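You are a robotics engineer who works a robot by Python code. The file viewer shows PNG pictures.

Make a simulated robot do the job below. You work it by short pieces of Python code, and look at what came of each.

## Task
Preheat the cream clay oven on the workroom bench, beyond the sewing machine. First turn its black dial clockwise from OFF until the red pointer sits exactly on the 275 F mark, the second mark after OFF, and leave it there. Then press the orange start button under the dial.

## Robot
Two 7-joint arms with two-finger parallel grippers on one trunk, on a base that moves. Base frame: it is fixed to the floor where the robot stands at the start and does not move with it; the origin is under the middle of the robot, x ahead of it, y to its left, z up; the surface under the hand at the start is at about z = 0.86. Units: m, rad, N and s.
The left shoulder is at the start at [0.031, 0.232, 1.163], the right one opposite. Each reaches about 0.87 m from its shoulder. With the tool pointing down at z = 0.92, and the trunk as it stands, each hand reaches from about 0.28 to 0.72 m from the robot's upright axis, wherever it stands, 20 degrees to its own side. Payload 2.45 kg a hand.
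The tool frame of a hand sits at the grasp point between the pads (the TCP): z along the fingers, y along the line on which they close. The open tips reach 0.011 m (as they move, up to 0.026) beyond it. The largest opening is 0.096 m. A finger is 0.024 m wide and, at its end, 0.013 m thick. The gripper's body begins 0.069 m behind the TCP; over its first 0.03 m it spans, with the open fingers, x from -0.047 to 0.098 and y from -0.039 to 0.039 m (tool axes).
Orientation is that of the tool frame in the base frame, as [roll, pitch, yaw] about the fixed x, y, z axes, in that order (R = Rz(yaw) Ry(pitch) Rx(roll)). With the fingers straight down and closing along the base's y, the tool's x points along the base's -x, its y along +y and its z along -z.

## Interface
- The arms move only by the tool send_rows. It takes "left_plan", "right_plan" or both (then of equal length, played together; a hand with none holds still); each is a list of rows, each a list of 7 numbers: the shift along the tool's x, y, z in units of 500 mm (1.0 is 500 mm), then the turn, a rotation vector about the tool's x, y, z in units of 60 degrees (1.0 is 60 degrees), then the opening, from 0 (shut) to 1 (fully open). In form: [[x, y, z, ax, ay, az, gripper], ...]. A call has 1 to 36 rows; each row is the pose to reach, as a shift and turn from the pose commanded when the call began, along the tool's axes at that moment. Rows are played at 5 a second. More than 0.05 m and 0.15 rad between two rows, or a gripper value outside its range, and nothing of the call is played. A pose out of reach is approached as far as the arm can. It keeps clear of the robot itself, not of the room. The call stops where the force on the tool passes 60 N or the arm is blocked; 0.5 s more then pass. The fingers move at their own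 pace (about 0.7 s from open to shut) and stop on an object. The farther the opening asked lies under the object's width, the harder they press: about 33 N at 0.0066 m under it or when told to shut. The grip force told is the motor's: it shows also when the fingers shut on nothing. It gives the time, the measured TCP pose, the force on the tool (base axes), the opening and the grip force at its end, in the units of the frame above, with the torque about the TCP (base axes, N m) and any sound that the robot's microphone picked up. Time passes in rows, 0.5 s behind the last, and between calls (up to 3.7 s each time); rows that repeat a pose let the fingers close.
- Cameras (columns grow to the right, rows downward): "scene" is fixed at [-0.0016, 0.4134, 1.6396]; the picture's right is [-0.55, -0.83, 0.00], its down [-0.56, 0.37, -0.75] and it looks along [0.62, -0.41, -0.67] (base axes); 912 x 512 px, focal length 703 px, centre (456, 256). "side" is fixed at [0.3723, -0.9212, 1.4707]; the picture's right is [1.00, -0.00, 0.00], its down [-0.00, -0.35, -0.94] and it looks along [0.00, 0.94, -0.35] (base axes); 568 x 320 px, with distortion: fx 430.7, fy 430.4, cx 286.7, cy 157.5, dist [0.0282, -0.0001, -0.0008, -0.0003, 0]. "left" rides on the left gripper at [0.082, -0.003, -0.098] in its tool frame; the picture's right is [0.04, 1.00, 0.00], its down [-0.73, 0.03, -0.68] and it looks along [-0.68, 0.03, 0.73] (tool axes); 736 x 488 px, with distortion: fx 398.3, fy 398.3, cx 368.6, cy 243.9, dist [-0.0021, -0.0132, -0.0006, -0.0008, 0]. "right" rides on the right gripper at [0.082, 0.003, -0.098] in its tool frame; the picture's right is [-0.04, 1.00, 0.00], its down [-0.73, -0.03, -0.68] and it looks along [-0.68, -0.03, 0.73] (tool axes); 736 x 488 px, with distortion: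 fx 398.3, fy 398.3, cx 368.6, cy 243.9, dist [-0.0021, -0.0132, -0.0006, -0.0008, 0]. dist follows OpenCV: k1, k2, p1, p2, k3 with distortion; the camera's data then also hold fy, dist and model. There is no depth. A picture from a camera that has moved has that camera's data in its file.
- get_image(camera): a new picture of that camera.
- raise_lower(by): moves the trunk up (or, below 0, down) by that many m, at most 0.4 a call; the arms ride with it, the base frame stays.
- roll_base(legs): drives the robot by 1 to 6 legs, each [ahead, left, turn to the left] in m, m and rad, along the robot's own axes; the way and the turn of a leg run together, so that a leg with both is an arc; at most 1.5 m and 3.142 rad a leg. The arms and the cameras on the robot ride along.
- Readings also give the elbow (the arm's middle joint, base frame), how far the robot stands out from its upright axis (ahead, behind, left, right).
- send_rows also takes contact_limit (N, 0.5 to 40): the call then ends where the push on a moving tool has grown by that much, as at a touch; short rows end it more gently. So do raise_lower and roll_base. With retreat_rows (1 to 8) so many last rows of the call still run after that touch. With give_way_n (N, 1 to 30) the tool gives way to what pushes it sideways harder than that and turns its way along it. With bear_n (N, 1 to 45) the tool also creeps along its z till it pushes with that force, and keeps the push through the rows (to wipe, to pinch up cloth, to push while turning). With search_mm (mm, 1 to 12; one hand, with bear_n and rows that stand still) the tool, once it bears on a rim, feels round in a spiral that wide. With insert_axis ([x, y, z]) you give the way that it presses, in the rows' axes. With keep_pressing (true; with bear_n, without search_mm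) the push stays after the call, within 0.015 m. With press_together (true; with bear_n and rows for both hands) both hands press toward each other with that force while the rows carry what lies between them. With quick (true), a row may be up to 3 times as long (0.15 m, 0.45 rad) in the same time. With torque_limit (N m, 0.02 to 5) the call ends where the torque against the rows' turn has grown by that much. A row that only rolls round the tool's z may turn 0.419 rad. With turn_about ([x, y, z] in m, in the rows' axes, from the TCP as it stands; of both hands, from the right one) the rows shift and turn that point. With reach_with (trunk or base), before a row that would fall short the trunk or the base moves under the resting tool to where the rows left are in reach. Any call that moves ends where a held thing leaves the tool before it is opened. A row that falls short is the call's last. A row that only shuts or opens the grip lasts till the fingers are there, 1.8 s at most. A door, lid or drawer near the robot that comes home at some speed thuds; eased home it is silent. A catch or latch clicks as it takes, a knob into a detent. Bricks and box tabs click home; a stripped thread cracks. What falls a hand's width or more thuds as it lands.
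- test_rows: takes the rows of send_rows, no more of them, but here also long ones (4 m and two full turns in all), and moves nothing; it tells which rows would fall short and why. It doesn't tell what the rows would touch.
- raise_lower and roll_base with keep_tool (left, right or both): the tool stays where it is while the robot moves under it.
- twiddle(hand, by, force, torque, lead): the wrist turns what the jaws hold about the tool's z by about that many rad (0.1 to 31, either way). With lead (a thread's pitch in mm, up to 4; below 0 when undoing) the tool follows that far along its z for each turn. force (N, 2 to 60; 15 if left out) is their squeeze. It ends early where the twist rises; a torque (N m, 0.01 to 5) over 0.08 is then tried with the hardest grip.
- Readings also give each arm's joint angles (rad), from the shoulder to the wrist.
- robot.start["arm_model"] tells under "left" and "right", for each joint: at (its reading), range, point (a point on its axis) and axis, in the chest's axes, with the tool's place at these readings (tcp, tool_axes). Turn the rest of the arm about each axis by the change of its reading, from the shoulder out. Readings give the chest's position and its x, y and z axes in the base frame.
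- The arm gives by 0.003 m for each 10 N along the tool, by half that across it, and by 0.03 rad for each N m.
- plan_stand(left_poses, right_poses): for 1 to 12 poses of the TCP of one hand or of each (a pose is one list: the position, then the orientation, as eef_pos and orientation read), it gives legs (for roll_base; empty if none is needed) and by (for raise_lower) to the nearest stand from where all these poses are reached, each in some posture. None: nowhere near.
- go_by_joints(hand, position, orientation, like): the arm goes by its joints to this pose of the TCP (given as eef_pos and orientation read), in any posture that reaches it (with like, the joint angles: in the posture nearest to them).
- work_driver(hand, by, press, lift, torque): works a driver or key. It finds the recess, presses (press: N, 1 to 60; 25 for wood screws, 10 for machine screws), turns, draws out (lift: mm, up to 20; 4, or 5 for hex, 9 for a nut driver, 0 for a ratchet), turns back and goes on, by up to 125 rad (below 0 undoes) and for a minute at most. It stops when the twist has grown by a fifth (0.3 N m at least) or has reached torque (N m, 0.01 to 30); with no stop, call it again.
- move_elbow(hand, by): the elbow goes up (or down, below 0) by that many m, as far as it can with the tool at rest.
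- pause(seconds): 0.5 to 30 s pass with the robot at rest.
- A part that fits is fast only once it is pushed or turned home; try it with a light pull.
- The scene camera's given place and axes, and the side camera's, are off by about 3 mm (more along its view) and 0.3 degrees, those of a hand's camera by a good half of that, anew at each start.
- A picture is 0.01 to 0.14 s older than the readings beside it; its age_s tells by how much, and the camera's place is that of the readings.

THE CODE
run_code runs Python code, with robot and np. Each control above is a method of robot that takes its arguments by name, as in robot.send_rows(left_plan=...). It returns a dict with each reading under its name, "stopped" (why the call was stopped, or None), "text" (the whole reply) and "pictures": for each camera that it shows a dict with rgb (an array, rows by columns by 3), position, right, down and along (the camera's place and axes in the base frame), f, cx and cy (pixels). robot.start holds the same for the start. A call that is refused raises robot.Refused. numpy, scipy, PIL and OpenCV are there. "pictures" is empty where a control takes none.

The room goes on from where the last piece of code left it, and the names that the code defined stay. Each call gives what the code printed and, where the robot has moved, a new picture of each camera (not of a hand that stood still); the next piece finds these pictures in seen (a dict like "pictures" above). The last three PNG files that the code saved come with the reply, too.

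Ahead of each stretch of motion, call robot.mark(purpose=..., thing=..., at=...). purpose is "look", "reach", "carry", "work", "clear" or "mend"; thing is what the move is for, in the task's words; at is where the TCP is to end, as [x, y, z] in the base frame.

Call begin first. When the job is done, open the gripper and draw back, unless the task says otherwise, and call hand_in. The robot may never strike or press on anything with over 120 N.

Request:
begin()

```text
The code runs in /workdir/runs/start0.
clock: 0.0
left_eef_pos: [0.5032, 0.3427, 1.1972]
left_orientation: [-3.141, -0.002, 3.14]
left_ft_force: [0.4, 0.2, 0.6]
left_wrist_torque: [-0.03, 0.0, 0.04]
left_grip_width: 0.0962
left_grasp_force: 0.0
left_joint angles: [-0.487, 2.45, 0.637, 1.436, 2.299, -1.567, 0.377]
left_elbow: [0.1934, 0.4375, 1.3865]
right_eef_pos: [0.527, -0.0999, 1.13]
right_orientation: [-3.139, 0.001, 3.141]
right_ft_force: [-0.3, 0.1, 0.0]
right_wrist_torque: [0.02, -0.01, 0.01]
right_grip_width: 0.0959
right_grasp_force: 0.2
right_joint angles: [1.763, 0.412, -1.251, 1.436, -1.491, 1.957, -2.082]
right_elbow: [0.3527, -0.3423, 1.2149]
trunk travel left (down, up): [-0.331, 0.236]
robot x, y, heading: [0.0023, -0.0007, -0.001]
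stands out: [0.579, 0.276, 0.519, 0.42]
chest position: [0.0172, 0.0014, 1.1636]
chest axes: [[0.9984, -0.0001, -0.0571], [0.0, 1.0, -0.0012], [0.0571, 0.0012, 0.9984]]
at 0 s; pictures: scene, right, left, side
```

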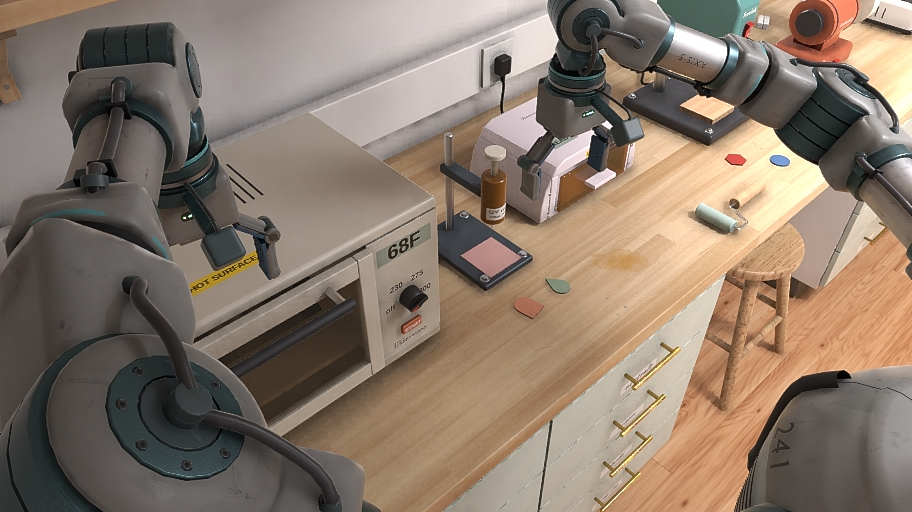

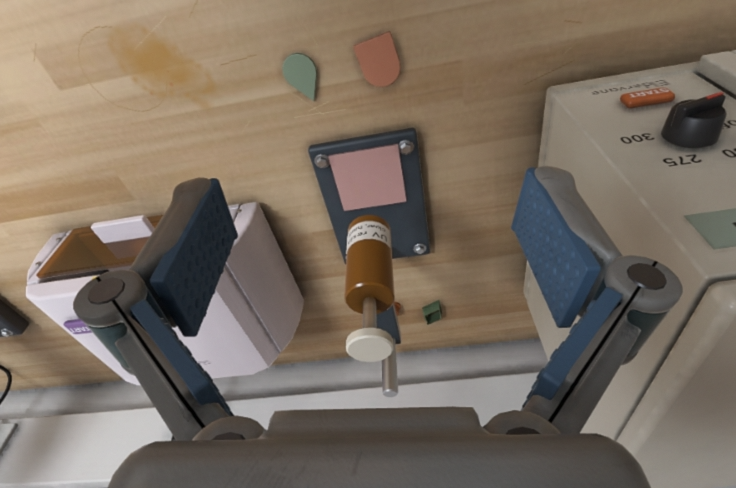

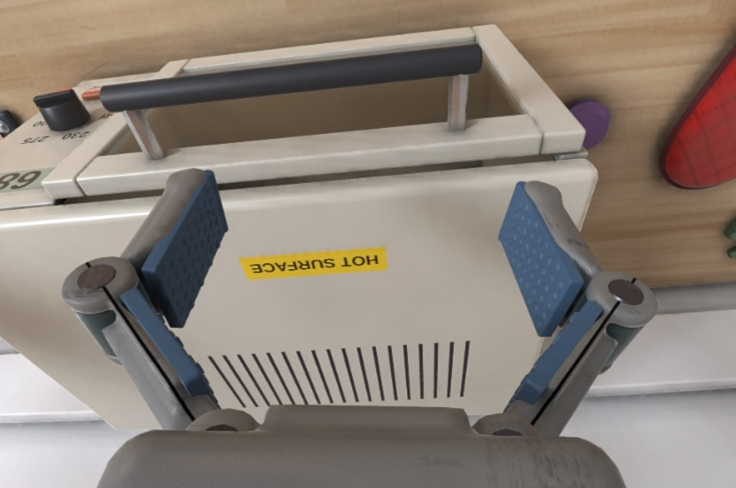

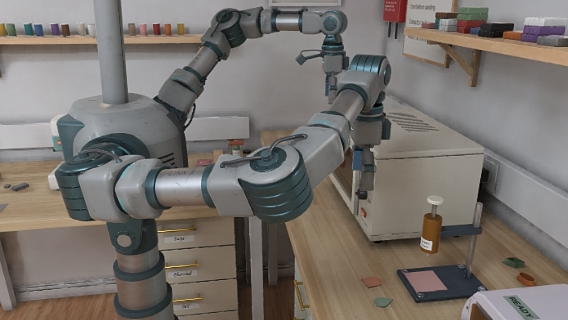

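```python
from PIL import Image
import cv2
S=robot.start
print(S.keys())
P=S['pictures']
for k,v in P.items():
    print(k,{a:(b if a!='rgb' else b.shape) for a,b in v.items()})
print(S['arm_model'])
def crop(p,box,s,name,rot=False):
    im=Image.fromarray(p['rgb']).crop(box).resize(((box[2]-box[0])*s,(box[3]-box[1])*s),Image.BICUBIC)
    if rot: im=im.rotate(180)
    im.save(name)
crop(P['scene'],(350,200,470,380),6,'a.png')
crop(P['right'],(576,40,736,200),6,'b.png')
crop(P['left'],(0,60,160,220),6,'c.png')
```

```text
dict_keys(['stopped', 'text', 'clock', 'left_eef_pos', 'left_orientation', 'left_ft_force', 'left_wrist_torque', 'left_grip_width', 'left_grasp_force', 'left_joint angles', 'left_elbow', 'right_eef_pos', 'right_orientation', 'right_ft_force', 'right_wrist_torque', 'right_grip_width', 'right_grasp_force', 'right_joint angles', 'right_elbow', 'trunk travel left (down, up)', 'robot x, y, heading', 'stands out', 'chest position', 'chest axes', 'pictures', 'arm_model'])
scene {'position': array([-1.6000e-03,  4.1340e-01,  1.6396e+00]), 'right': array([-0.5541, -0.8324,  0.    ]), 'down': array([-0.5551,  0.3695, -0.7452]), 'along': array([ 0.6203, -0.4129, -0.6669]), 'f': 703.4, 'cx': 456.0, 'cy': 256.0, 'age_s': 0.096, 'rgb': (512, 912, 3)}
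right {'position': array([ 0.4448, -0.0992,  1.2275]), 'right': array([ 3.940e-02,  9.992e-01, -7.000e-04]), 'down': array([ 0.7353, -0.0285,  0.6773]), 'along': array([ 0.6767, -0.0272, -0.7358]), 'f': 398.3, 'cx': 368.6, 'cy': 243.9, 'fy': 398.3, 'dist': array([-0.0021, -0.0132, -0.0006, -0.0008,  0.    ]), 'model': 'radial', 'age_s': 0.043, 'rgb': (488, 736, 3)}
left {'position': array([0.4214, 0.3405, 1.2948]), 'right': array([-3.940e-02,  9.992e-01, -2.000e-04]), 'down': array([0.7342, 0.029 , 0.6784]), 'along': array([ 0.6779,  0.0266, -0.7347]), 'f': 398.3, 'cx': 368.6, 'cy': 243.9, 'fy': 398.3, 'dist': array([-0.0021, -0.0132, -0.0006, -0.0008,  0.    ]), 'model': 'radial', 'age_s': 0.042, 'rgb': (488, 736, 3)}
side {'position': array([ 0.3723, -0.9212,  1.4707]), 'right': array([ 1.    , -0.0017,  0.    ]), 'down': array([-6.000e-04, -3.464e-01, -9.381e-01]), 'along': array([ 0.0016,  0.9381, -0.3464]), 'f': 430.7, 'cx': 286.7, 'cy': 157.5, 'fy': 430.4, 'dist': array([ 0.0282, -0.0001, -0.0008, -0.0003,  0.    ]), 'model': 'radial', 'age_s': 0.12, 'rgb': (320, 568, 3)}
{'left': {'at': [-0.48764, 2.45027, 0.63635, 1.43676, 2.29877, -1.568, 0.37717], 'range': [[-1.15192, 2.96706], [-0.40143, 2.56563], [-2.56563, 2.56563], [0.03491, 2.51327], [-2.86234, 2.86234], [-2.00713, 2.00713], [-3.00197, 3.00197]], 'point': [[0.0148, 0.16, 0.0013], [0.0148, 0.231, 0.0013], [0.0516, 0.2965, 0.0717], [0.1646, 0.4356, 0.2346], [0.2659, 0.4193, 0.2607], [0.4658, 0.3399, 0.2721], [0.4692, 0.34, 0.2172]], 'axis': [[0.0001, -1.0, -0.0012], [0.8855, 0.0006, -0.4646], [-0.3579, -0.6367, -0.683], [0.288, 0.6206, -0.7294], [-0.9281, 0.3685, -0.0529], [-0.3677, -0.9296, -0.0238], [-0.0606, -0.0016, 0.9982]], 'slides': [False, False, False, False, False, False, False], 'tcp': [0.4784, 0.3402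, 0.0659], 'tool_axes': [[-0.9982, 0.0002, -0.0606], [0.0001, 1.0, 0.0016], [0.0606, 0.0016, -0.9982]]}, 'right': {'at': [1.76208, 0.4126, -1.25175, 1.43623, -1.49103, 1.95564, -2.08253], 'range': [[-1.15192, 2.96706], [-0.40143, 2.56563], [-2.56563, 2.56563], [0.03491, 2.51327], [-2.86234, 2.86234], [-2.00713, 2.00713], [-3.00197, 3.00197]], 'point': [[0.0148, -0.1628, 0.0009], [0.0148, -0.2338, 0.0008], [0.1073, -0.2751, 0.0191], [0.3327, -0.345, 0.0734], [0.4022, -0.2788, 0.118], [0.4949, -0.1048, 0.2049], [0.4982, -0.1047, 0.15]], 'axis': [[0.0001, -1.0, -0.0012], [0.1944, 0.0012, -0.9809], [0.8986, -0.4012, 0.1776], [-0.3079, -0.2885, 0.9066], [0.4302, 0.8077, 0.4031], [-0.8704, 0.4896, -0.0519], [0.0602, 0.0013, -0.9982]], 'slides': [False, False, False, False, False, False, False], 'tcp': [0.5073, -0.1045, -0.0014], 'tool_axes': [[-0.9982, -0.0002, -0.0602], [-0.0002, 1.0, 0.0012], [0.0602, 0.0013, -0.9982]]}}
at 0 s; pictures: a.png, b.png, c.png
```

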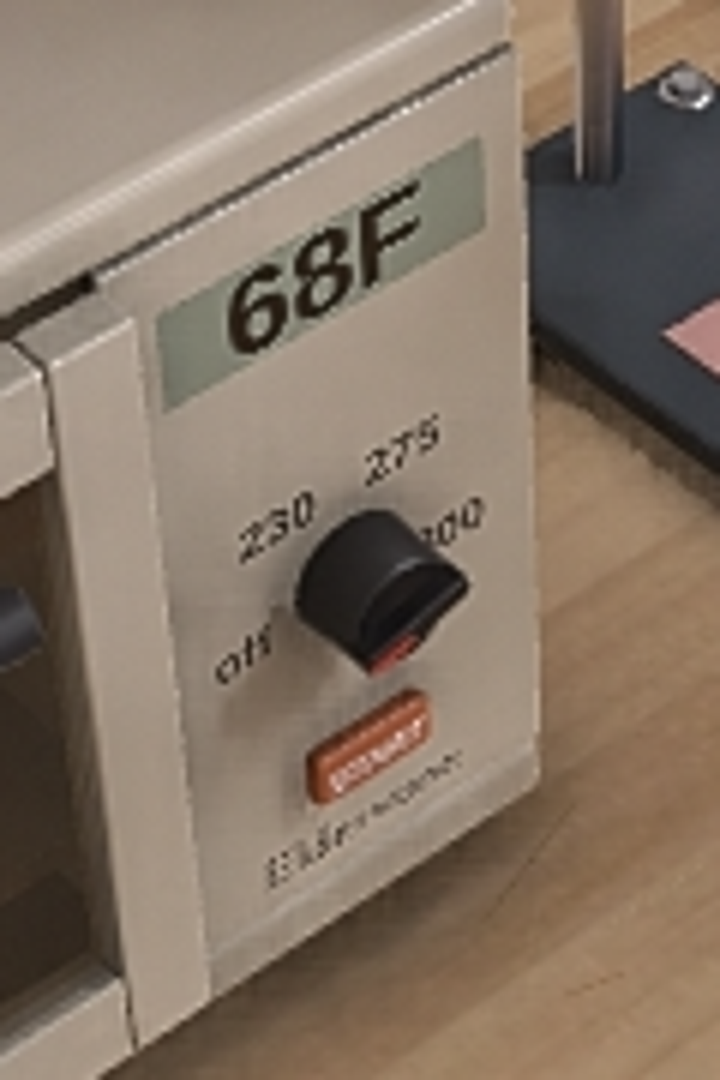

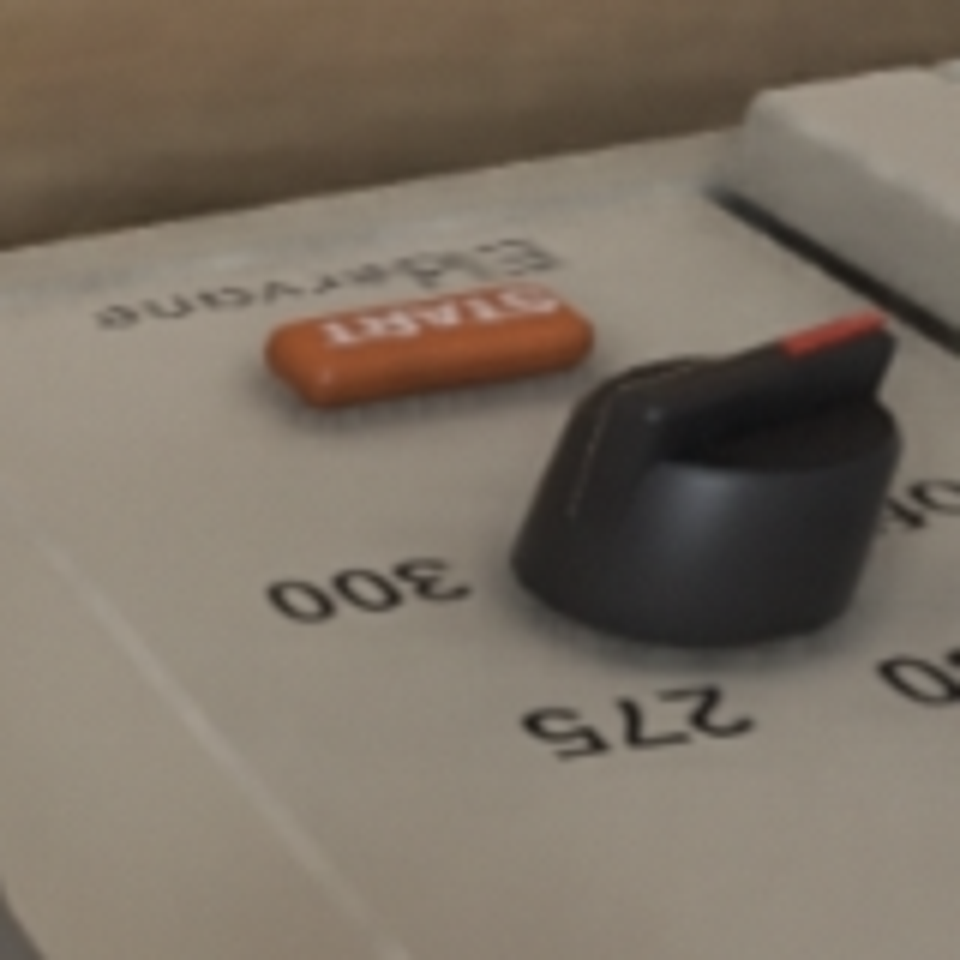

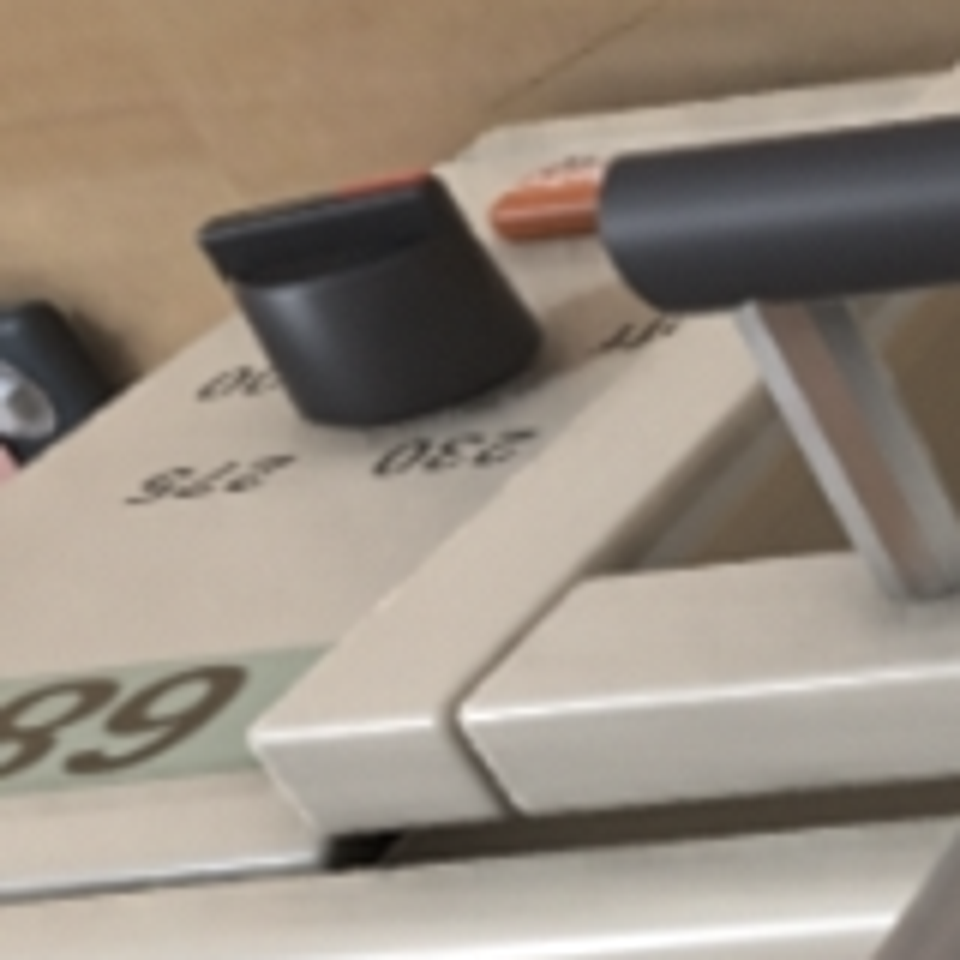

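```python
np.set_printoptions(precision=4,suppress=True)
def K(p): return np.array([[p['f'],0,p['cx']],[0,p.get('fy',p['f']),p['cy']],[0,0,1.]])
def Rc(p): return np.array([p['right'],p['down'],p['along']]).T
def ray(p,uv):
    d=np.array(p.get('dist',np.zeros(5)),float)
    x=cv2.undistortPoints(np.array([[uv]],float),K(p),d)[0,0]
    v=Rc(p)@np.array([x[0],x[1],1.]); return np.array(p['position']),v/np.linalg.norm(v)
def proj(p,X):
    X=np.atleast_2d(X); Y=(X-p['position'])@Rc(p)
    d=np.array(p.get('dist',np.zeros(5)),float)
    return cv2.projectPoints(Y.reshape(-1,1,3),np.zeros(3),np.zeros(3),K(p),d)[0].reshape(-1,2)
def tri(obs):
    A=np.zeros((3,3));b=np.zeros(3)
    rs=[ray(p,uv) for p,uv in obs]
    for o,v in rs:
        M=np.eye(3)-np.outer(v,v);A+=M;b+=M@o
    X=np.linalg.solve(A,b)
    return X,[round(float(np.linalg.norm(np.cross(X-o,v)))*1000,1) for o,v in rs]
sc=lambda x,y:(P['scene'],(350+x/6,200+y/6))
ri=lambda x,y:(P['right'],(576+x/6,40+y/6))
le=lambda x,y:(P['left'],(x/6,60+y/6))
F={'275':[sc(402,451),ri(637,722),le(210,478)],'230':[sc(277,526),le(455,453)],'300':[sc(447,527),ri(368,590)],
'red_out':[sc(372,668),ri(884,318),le(428,178)],'red_in':[sc(415,640),ri(785,347),le(343,192)],'btn':[sc(378,760),ri(440,318)],
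'brand':[sc(362,820),ri(330,285)],'doorcorner':[sc(135,320),le(252,742)]}
T={}
for k,o in F.items():
    T[k],e=tri(o);print(k,T[k],e)
crop(P['side'],(320,90,500,260),5,'a.png')
crop(P['right'],(496,20,736,300),4,'b.png')
crop(P['left'],(0,0,736,300),2,'c.png')
```

```text
275 [0.5791 0.0881 1.014 ] [1.3, 0.2, 1.4]
230 [0.5766 0.1201 1.0109] [1.4, 1.4]
300 [0.5802 0.0768 0.9825] [0.3, 0.3]
red_out [0.5493 0.1149 0.9872] [1.0, 0.9, 1.8]
red_in [0.5507 0.104  0.989 ] [1.7, 0.6, 1.8]
btn [0.5687 0.1046 0.9344] [1.1, 1.1]
brand [0.5751 0.106  0.9086] [0.7, 0.7]
doorcorner [0.5584 0.1565 1.101 ] [1.4, 1.4]
at 0 s; pictures: a.png, b.png, c.png
```

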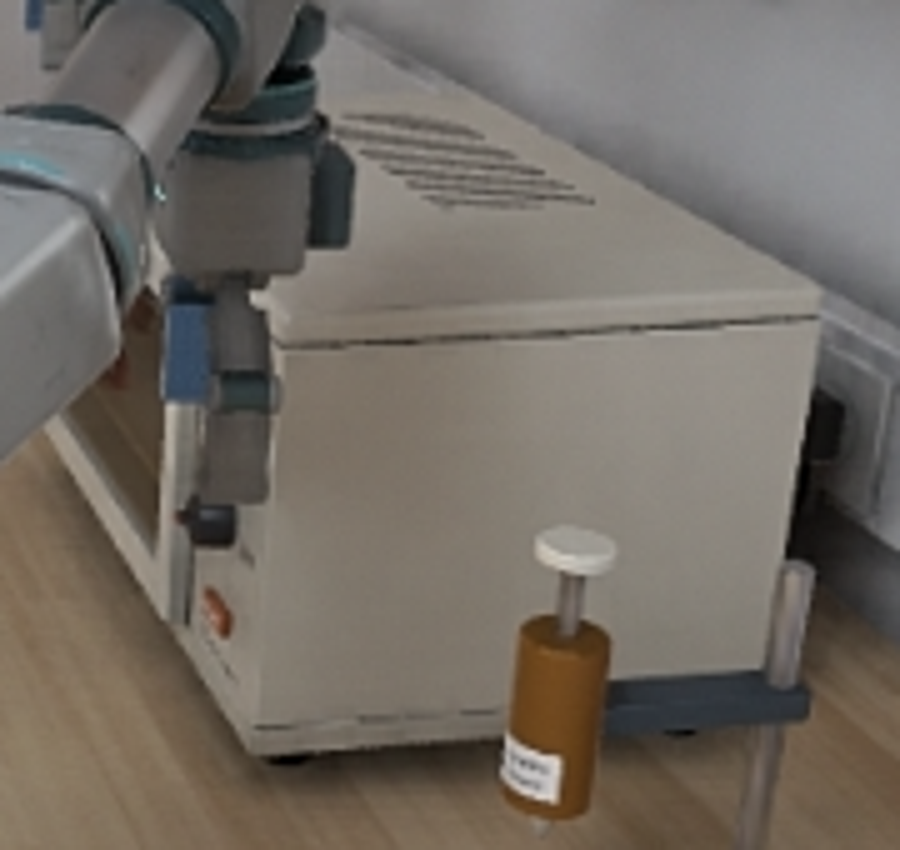

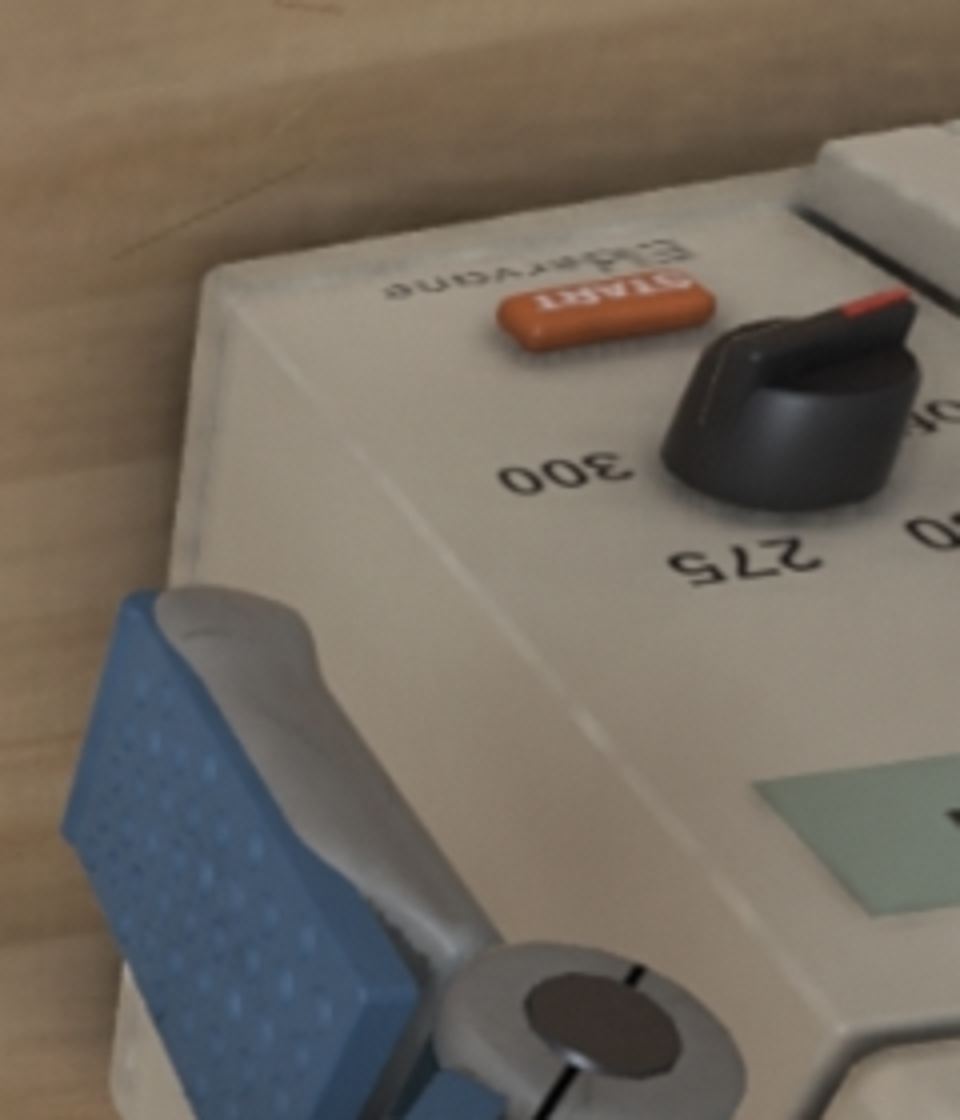

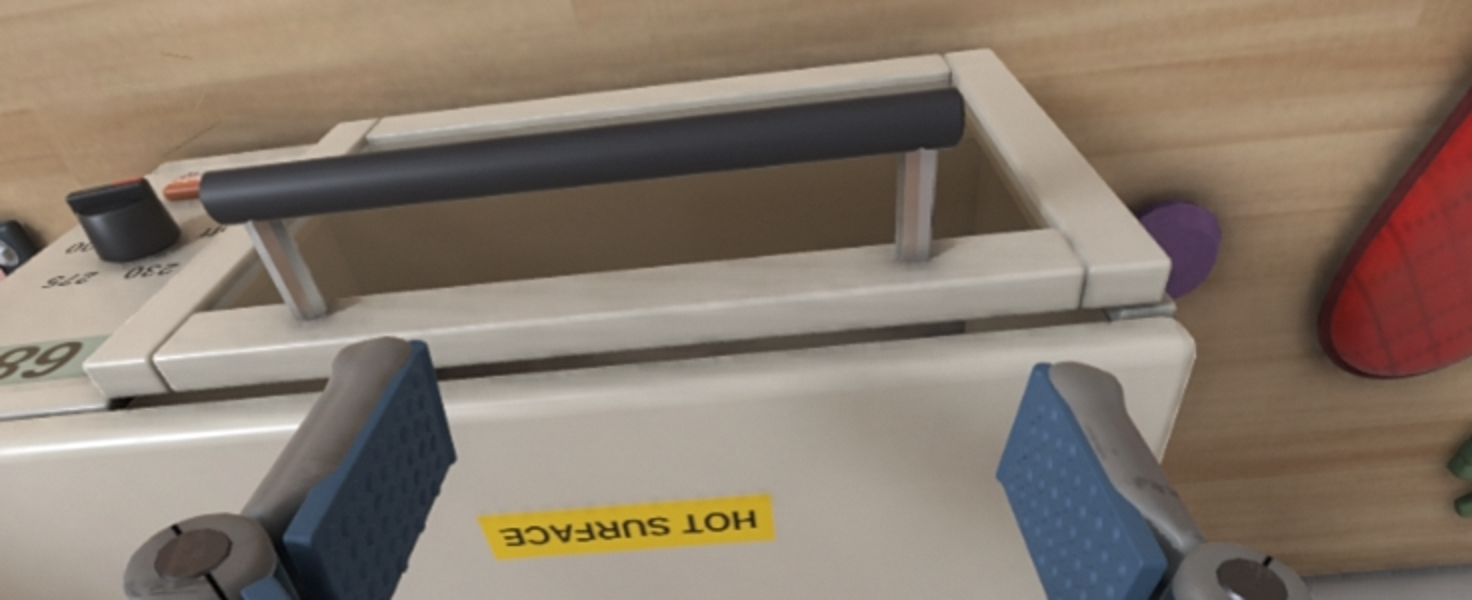

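```python
def onplane(p,uv,X0,n):
    o,v=ray(p,uv);n=np.array(n,float);return o+v*((np.array(X0)-o)@n)/(v@n)
def onz(p,uv,z): return onplane(p,uv,[0,0,z],[0,0,1])
def yawof(a,b):
    d=b-a; 
    if d[1]<0:d=-d
    return np.degrees(np.arctan2(-d[0],d[1]))
a=onz(P['left'],(87/2,367/2),1.101);b=onz(P['left'],(1168/2,262/2),1.101);print(a,b,yawof(a,b))
a=onz(P['left'],(340/2,122/2),.885);b=onz(P['left'],(990/2,48/2),.885);print(a,b,yawof(a,b))
a=onz(P['right'],(496+215/4,20+266/4),.875);b=onz(P['right'],(496+810/4,20+166/4),.875);print(a,b,yawof(a,b))
a=onz(P['scene'],sc(538,787)[1],.875);b=onz(P['scene'],sc(212,995)[1],.875);print(a,b,yawof(a,b))
print('handle end',tri([sc(38,622),le(612,225)]))
yaw=np.radians(6.0)
n=np.array([np.cos(yaw),np.sin(yaw),0]);u=np.array([np.sin(yaw),-np.cos(yaw),0]);w=np.array([0,0,1.])
def rect(p,C,half=0.06,N=720):
    g=(np.arange(N)+.5)/N*2*half-half
    U,V=np.meshgrid(g,-g)
    X=C+U[...,None]*u+V[...,None]*w
    q=(proj(p,X.reshape(-1,3))-0.5).reshape(N,N,2).astype(np.float32)
    return cv2.remap(p['rgb'],q[...,0],q[...,1],cv2.INTER_CUBIC)
C0=np.array([0.5775,0.105,0.987])
Image.fromarray(np.hstack([rect(P[k],C0) for k in ['scene','right']])).save('a.png')
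Image.fromarray(np.hstack([rect(P[k],C0-0.027*n) for k in ['scene','right']])).save('b.png')
```

```text
[0.5598 0.1559 1.101 ] [0.515  0.4577 1.101 ] 8.4563900000154
[0.5623 0.1503 0.885 ] [0.517  0.4619 0.885 ] 8.267143956339115
[0.5864 0.0553 0.875 ] [0.5685 0.178  0.875 ] 8.285722536986054
[0.5861 0.0507 0.875 ] [0.5737 0.1483 0.875 ] 7.292721941978809
handle end (array([0.513 , 0.2023, 1.0836]), [2.1, 2.1])
at 0 s; pictures: a.png, b.png
```

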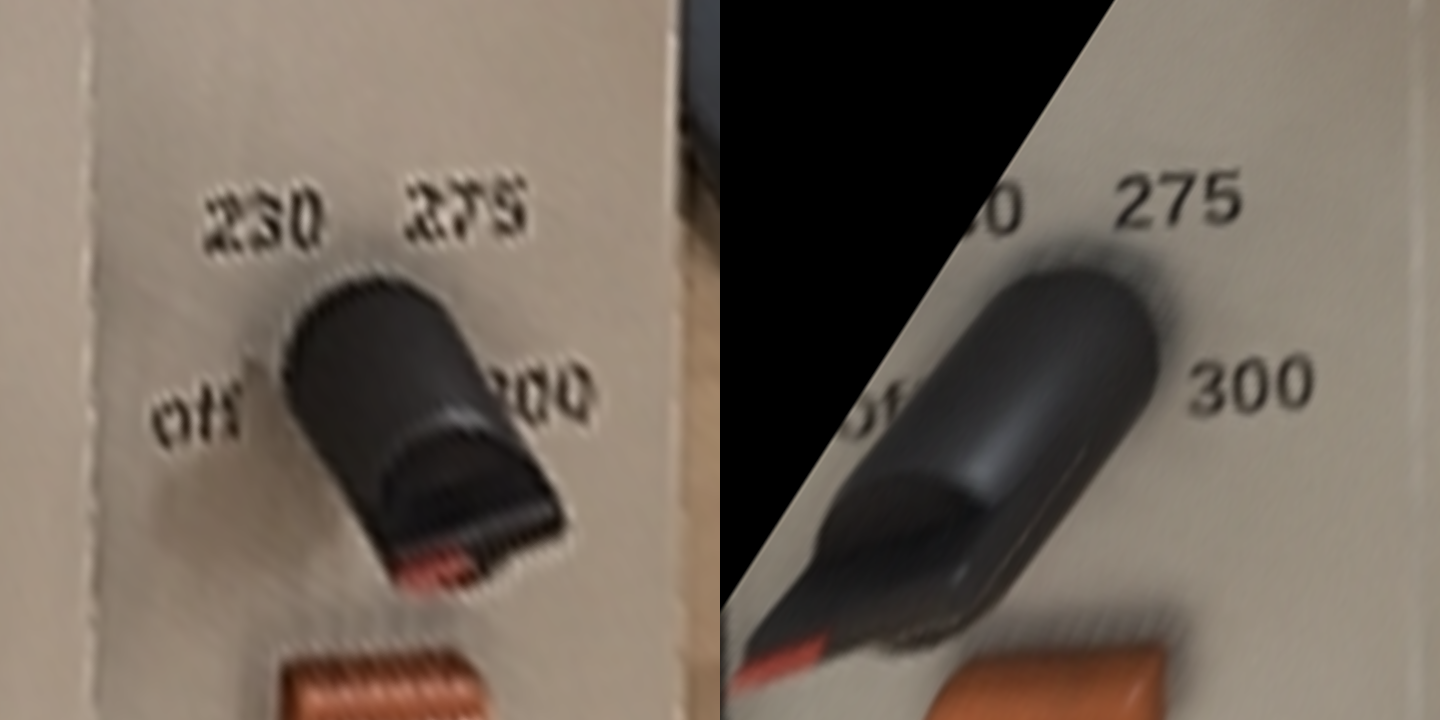

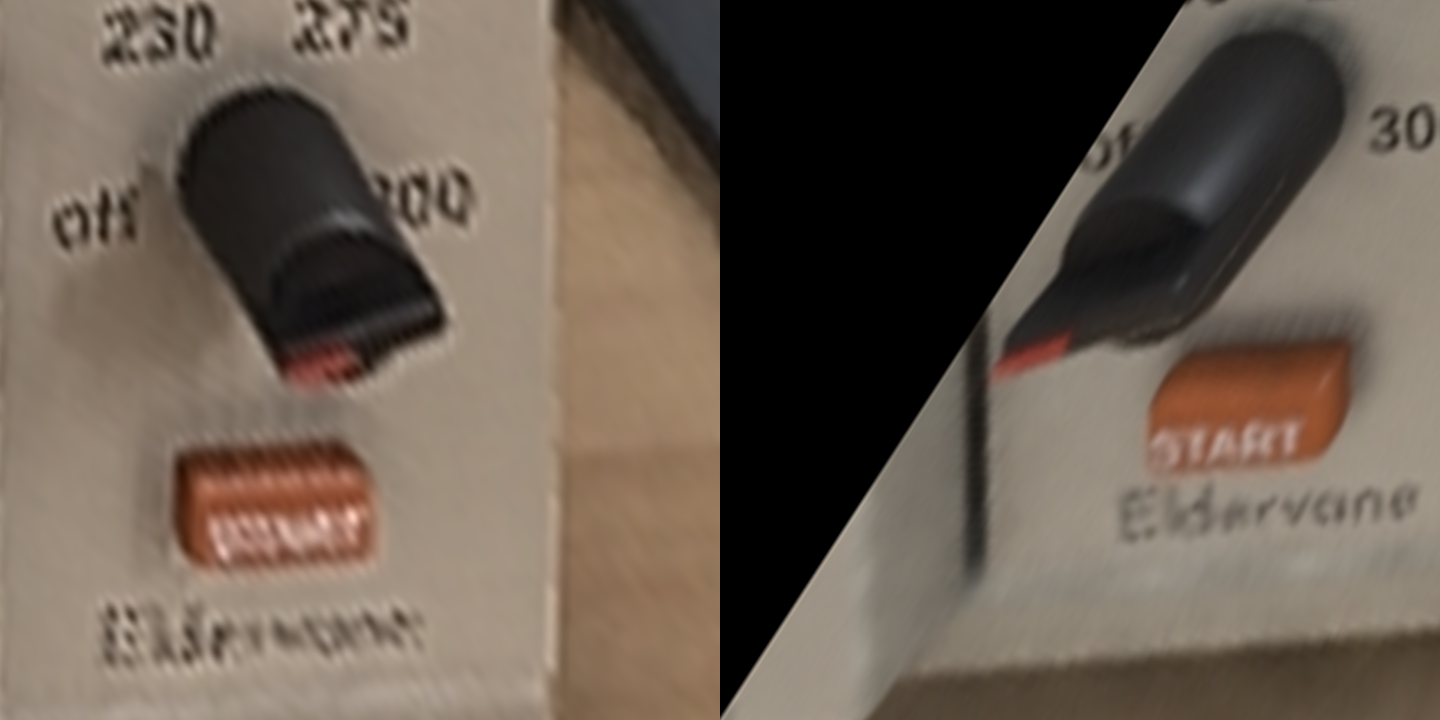

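```python
yaw=np.radians(8.3)
n=np.array([np.cos(yaw),np.sin(yaw),0]);u=np.array([np.sin(yaw),-np.cos(yaw),0])
for k in T: print(k,(T[k]-C0)@np.array([u,w,n]).T)
for k in ['275','red_out','red_in']:
    X,e=tri(F[k][1:]);print(k,'hands',(X-C0)@np.array([u,w,n]).T,e)
C0=np.array([0.577,0.105,0.987])
Image.fromarray(np.hstack([rect(P[k],C0,0.05,600) for k in ['scene','right','left']])).save('a.png')
Image.fromarray(np.hstack([rect(P[k],C0-0.026*n,0.05,600) for k in ['scene','right','left']])).save('b.png')
Image.fromarray(np.hstack([rect(P[k],C0-0.019*n,0.05,600) for k in ['scene','right','left']])).save('c.png')
```

```text
275 [ 0.0169  0.027  -0.0009]
230 [-0.0151  0.0239  0.0013]
300 [ 0.0283 -0.0045 -0.0014]
red_out [-0.0139  0.0002 -0.0264]
red_in [-0.0028  0.002  -0.0266]
btn [-0.0008 -0.0526 -0.0088]
brand [-0.0013 -0.0784 -0.0022]
doorcorner [-0.0537  0.114  -0.0114]
275 hands [ 0.017   0.0277 -0.0006] [0.7, 0.7]
red_out hands [-0.0139  0.0007 -0.0261] [1.3, 1.3]
red_in hands [-0.0031  0.0027 -0.026 ] [1.0, 1.0]
at 0 s; pictures: a.png, b.png, c.png
```

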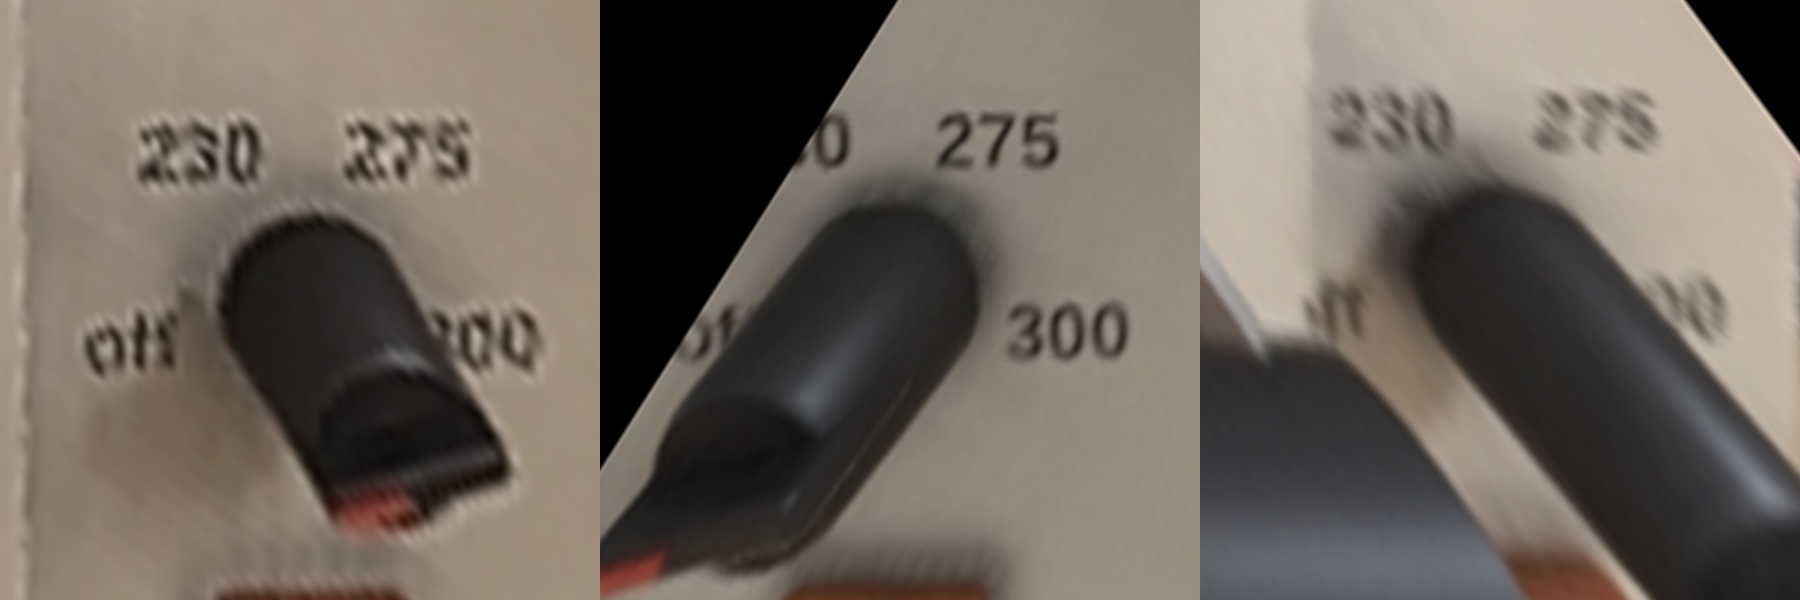

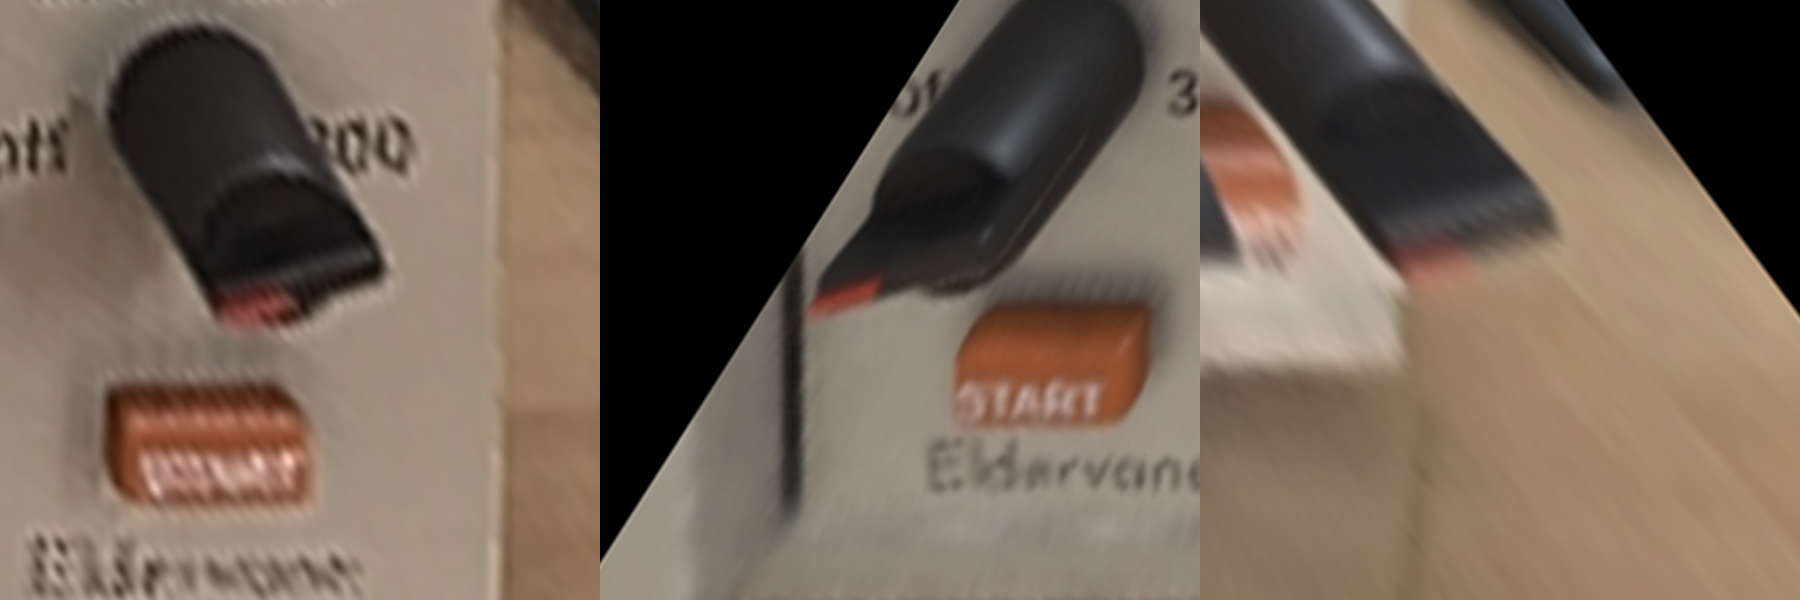

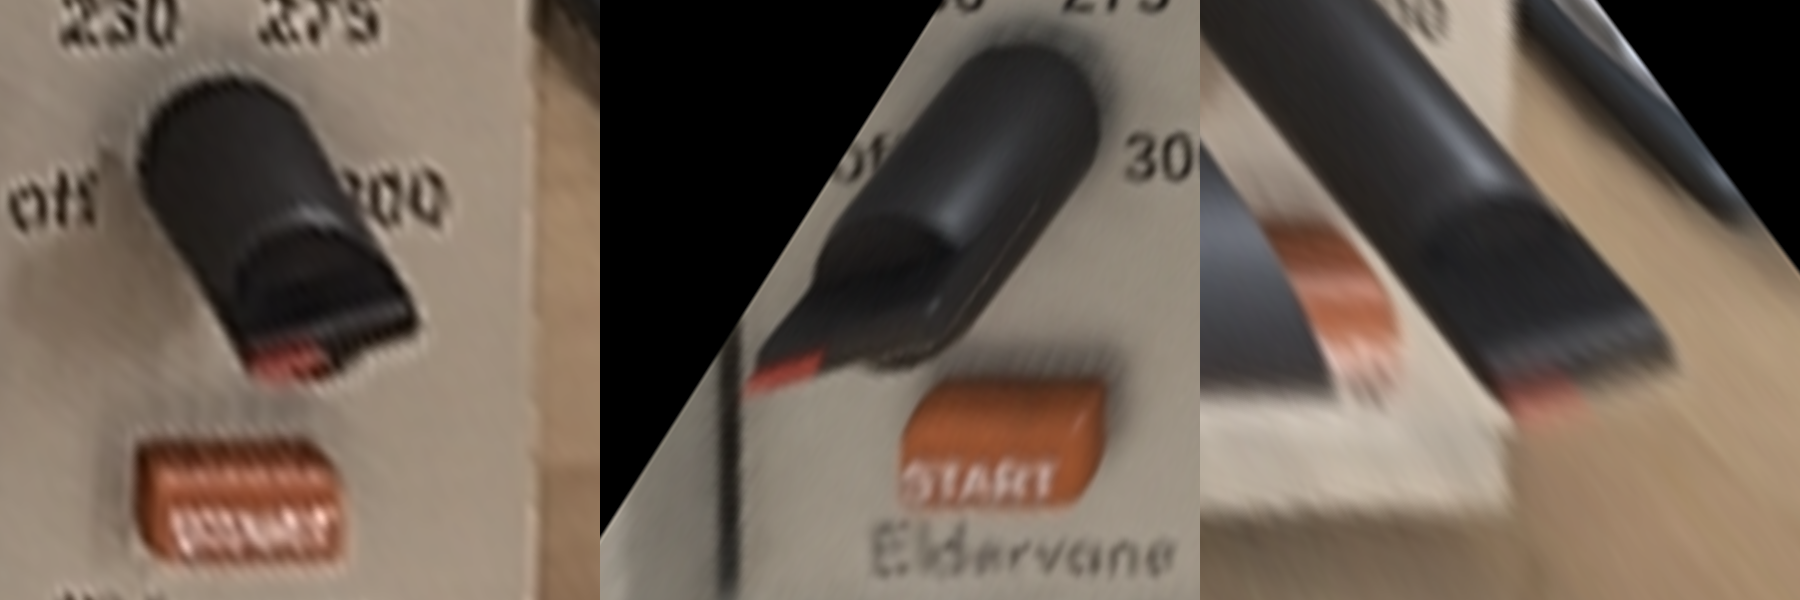

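```python
from scipy.spatial.transform import Rotation as Ro, Slerp
C=C0-0.001*u+0.002*w
print('dial',C,'bench edge',onz(P['scene'],(725,268),.86),onz(P['scene'],(430,500),.86))
def Rtool(theta,tilt=0):
    th=np.radians(theta);x=np.cos(th)*w+np.sin(th)*u;z=n;R=np.array([x,np.cross(z,x),z]).T
    return Ro.from_rotvec(-u*np.radians(tilt)).as_matrix()@R
print(Rtool(0,15))
def pose(r,h='right'): return np.array(r[h+'_eef_pos']),Ro.from_euler('xyz',r[h+'_orientation']).as_matrix()
def torows(p0,R0,ps,Rs,gs):
    return [list(map(float,np.r_[R0.T@(p-p0)/0.5,Ro.from_matrix(R0.T@R).as_rotvec()/np.radians(60),g])) for p,R,g in zip(ps,Rs,gs)]
def ease(N,a=0.25):
    t=np.linspace(0,1,2001);v=np.minimum(1,np.minimum(t,1-t)/a);v=np.sin(v*np.pi/2);s=np.cumsum(v);s/=s[-1]
    return np.interp(np.arange(1,N+1)/N,t,s)
def bez(pts,s):
    pts=[np.array(p,float) for p in pts]
    while len(pts)>1: pts=[a*(1-s)+b*s for a,b in zip(pts[:-1],pts[1:])]
    return pts[0]
def seg(pts,R0,R1,g0,g1,N):
    ss=ease(N);sl=Slerp([0,1],Ro.from_matrix([R0,R1]))
    return [bez(pts,s) for s in ss],[sl(min(s,1)).as_matrix() for s in ss],[g0+(g1-g0)*s for s in ss]
p0,R0=pose(S)
for th in [-105,-70,-150,110,75]:
    ps,Rs,gs=seg([p0,[0.47,-0.03,1.08],C-0.12*n,C-0.075*n],R0,Rtool(th),1,.5,20)
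    ps+=[C-0.03*n]*8;Rs+=[Rtool(th+20*i) for i in range(8)];gs+=[.5]*8
    try:
        r=robot.test_rows(right_plan=torows(p0,R0,ps,Rs,gs));print(th,r['text'])
    except robot.Refused as e: print(th,e)
```

```text
dial [0.5769 0.106  0.989 ] bench edge [ 0.456  -0.4182  0.86  ] [0.376  0.1995 0.86  ]
[[ 0.2561  0.1444  0.9558]
 [ 0.0374 -0.9895  0.1394]
 [ 0.9659  0.     -0.2588]]
-105 right hand would fall short: row 27, 28 (row 27: joint 3, 5 at its end (1 is at the shoulder); short by 0.001 m and 5.812 rad; another posture of the arm reaches the last pose; with reach_with the robot looks for a place from which the rows are in reach)
-70 right hand would fall short: row 14, 15, 25, 27, 28 (row 14: joint 5 at its end (1 is at the shoulder); short by 0.012 m and 0.122 rad; another posture of the arm reaches the last pose; with reach_with the robot looks for a place from which the rows are in reach)
-150 every row is in reach
110 every row is in reach
75 every row is in reach
at 0 s; pictures: scene, side
```

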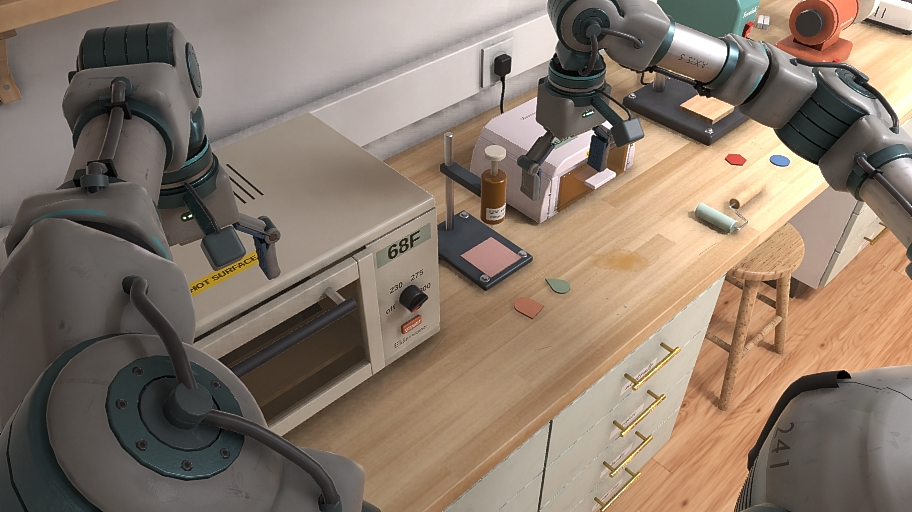

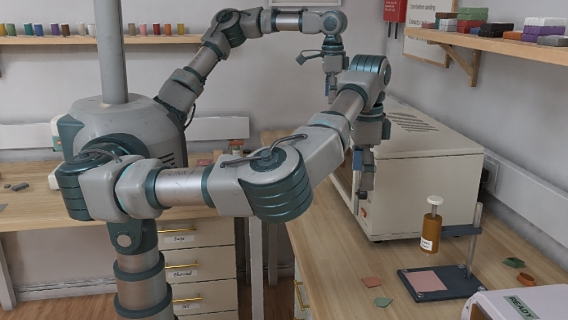

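```python
AM=S['arm_model']
cp=np.array(S['chest position']);cA=np.array(S['chest axes']).T
def fk(q,h='right'):
    m=AM[h];R=np.eye(3);t=np.zeros(3);pts=[];axs=[]
    for i in range(7):
        a=np.array(m['axis'][i]);a/=np.linalg.norm(a);p=np.array(m['point'][i])
        pts.append(cp+cA@(R@p+t));axs.append(cA@R@a)
        Ri=Ro.from_rotvec(a*(q[i]-m['at'][i])).as_matrix()
        t=t+R@(p-Ri@p);R=R@Ri
    return cp+cA@(R@np.array(m['tcp'])+t),cA@R@np.array(m['tool_axes']).T,np.array(pts),np.array(axs)
print(fk(AM['right']['at'])[:2])
def follow(q,ps,Rs,h='right'):
    q=np.array(q,float);out=[]
    for p,R in zip(ps,Rs):
        for it in range(40):
            x,Rx,pts,axs=fk(q,h)
            e=np.r_[p-x,Ro.from_matrix(R@Rx.T).as_rotvec()]
            if np.linalg.norm(e)<1e-4:break
            J=np.vstack([np.cross(axs,x-pts).T,axs.T])
            q=q+0.5*J.T@np.linalg.solve(J@J.T+1e-5*np.eye(6),e)
        out.append(q.copy())
    return out
for h in ['right','left']:
  pp,RR=pose(S,h)
  for th in [-150,-130,-105,75]:
    ps,Rs,gs=seg([pp,[0.47,-0.03,1.08] if h=='right' else [0.42,0.25,1.18],C-0.12*n,C-0.075*n],RR,Rtool(th),1,.5,20)
    ps+=[C-0.03*n]*8;Rs+=[Rtool(th+20*i) for i in range(8)]
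    Q=follow(AM[h]['at'],ps,Rs,h);print(h,th)
    for i in [9,19,20,27]: print(i,Q[i].round(2),fk(Q[i],h)[2][3])
```

```text
(array([ 0.5236, -0.1032,  1.1334]), array([[-1.    , -0.0001,  0.0031],
       [-0.0002,  1.    ,  0.0001],
       [-0.0031,  0.    , -1.    ]]))
right -150
9 [ 1.57  0.38 -1.45  2.13 -2.34  1.6  -1.29] [ 0.362  -0.3304  1.15  ]
19 [ 1.39  0.09 -1.89  1.89 -3.44  1.73 -0.8 ] [ 0.3648 -0.2339  1.0748]
20 [ 1.41  0.08 -1.87  1.76 -3.42  1.6  -0.78] [ 0.3664 -0.232   1.0808]
27 [ 0.8   0.08 -1.25  1.76 -3.86  1.28  1.09] [ 0.2726 -0.2302  0.9172]
right -130
9 [ 1.52  0.42 -1.4   2.15 -2.36  1.54 -1.17] [ 0.3567 -0.3438  1.1348]
19 [ 1.27  0.12 -1.79  1.89 -3.54  1.69 -0.58] [ 0.353  -0.2442  1.0393]
20 [ 1.29  0.11 -1.76  1.76 -3.51  1.56 -0.55] [ 0.3561 -0.2409  1.0471]
27 [ 0.7   0.04 -1.15  1.76 -3.91  1.2   1.35] [ 0.2493 -0.2182  0.8969]
right -105
9 [ 1.45  0.46 -1.33  2.17 -2.36  1.46 -1.02] [ 0.3484 -0.3598  1.1154]
19 [ 1.11  0.14 -1.63  1.89 -3.67  1.61 -0.3 ] [ 0.3309 -0.2513  0.9934]
20 [ 1.14  0.13 -1.6   1.76 -3.63  1.49 -0.26] [ 0.3367 -0.2461  1.0036]
27 [ 0.57 -0.03 -1.02  1.76 -3.98  1.09  1.66] [ 0.2158 -0.1967  0.8746]
right 75
9 [ 1.83  0.06 -1.72  1.87 -2.12  1.92 -2.22] [ 0.3702 -0.2215  1.2289]
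19 [ 1.95 -0.29 -2.4   1.89 -2.82  1.73 -2.43] [ 0.3455 -0.1158  1.2464]
20 [ 1.94 -0.27 -2.43  1.76 -2.85  1.59 -2.45] [ 0.3482 -0.1204  1.2426]
27 [ 1.35  0.1  -1.82  1.76 -3.46  1.58 -0.75] [ 0.3618 -0.2369  1.0643]
left -150
9 [-0.4   2.74  0.6   2.38  1.24 -0.94  1.7 ] [0.1944 0.3509 1.4436]
19 [-1.02  3.38  0.42  2.18  0.55 -1.8   2.45] [0.3359 0.1387 1.2965]
20 [-1.02  3.35  0.37  2.07  0.5  -1.68  2.42] [0.3385 0.1495 1.2977]
27 [-0.9   4.07 -0.08  2.07  0.83 -1.18  0.59] [ 0.2177 -0.0419  1.2587]
left -130
9 [-0.41  2.8   0.61  2.36  1.3  -0.99  1.53] [0.1998 0.3314 1.448 ]
19 [-0.98  3.48  0.37  2.18  0.62 -1.74  2.2 ] [0.3218 0.1089 1.3035]
20 [-0.99  3.45  0.31  2.07  0.56 -1.62  2.16] [0.3265 0.1203 1.3032]
27 [-0.92  4.15 -0.15  2.07  0.85 -1.11  0.3 ] [ 0.2021 -0.0562  1.2443]
left -105
9 [-0.42  2.87  0.63  2.32  1.38 -1.06  1.31] [0.2074 0.3082 1.4505]
19 [-0.94  3.58  0.32  2.18  0.68 -1.67  1.86] [0.3046 0.0777 1.3071]
20 [-0.96  3.55  0.25  2.07  0.62 -1.56  1.82] [0.3119 0.0898 1.3054]
27 [-0.95  4.23 -0.23  2.07  0.87 -1.05 -0.07] [ 0.1872 -0.0683  1.2287]
left 75
9 [-0.38  2.28  0.46  2.44  0.9  -0.55  2.68] [0.1538 0.4847 1.3644]
19 [-1.55  2.75  1.    2.18 -0.18 -1.98  3.9 ] [0.3579 0.3409 1.1367]
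20 [-1.53  2.72  1.01  2.07 -0.16 -1.83  3.91] [0.3556 0.3491 1.1447]
27 [-1.05  3.28  0.42  2.07  0.44 -1.72  2.25] [0.3469 0.1734 1.2907]
at 0 s; pictures: none, as the robot has not moved
```

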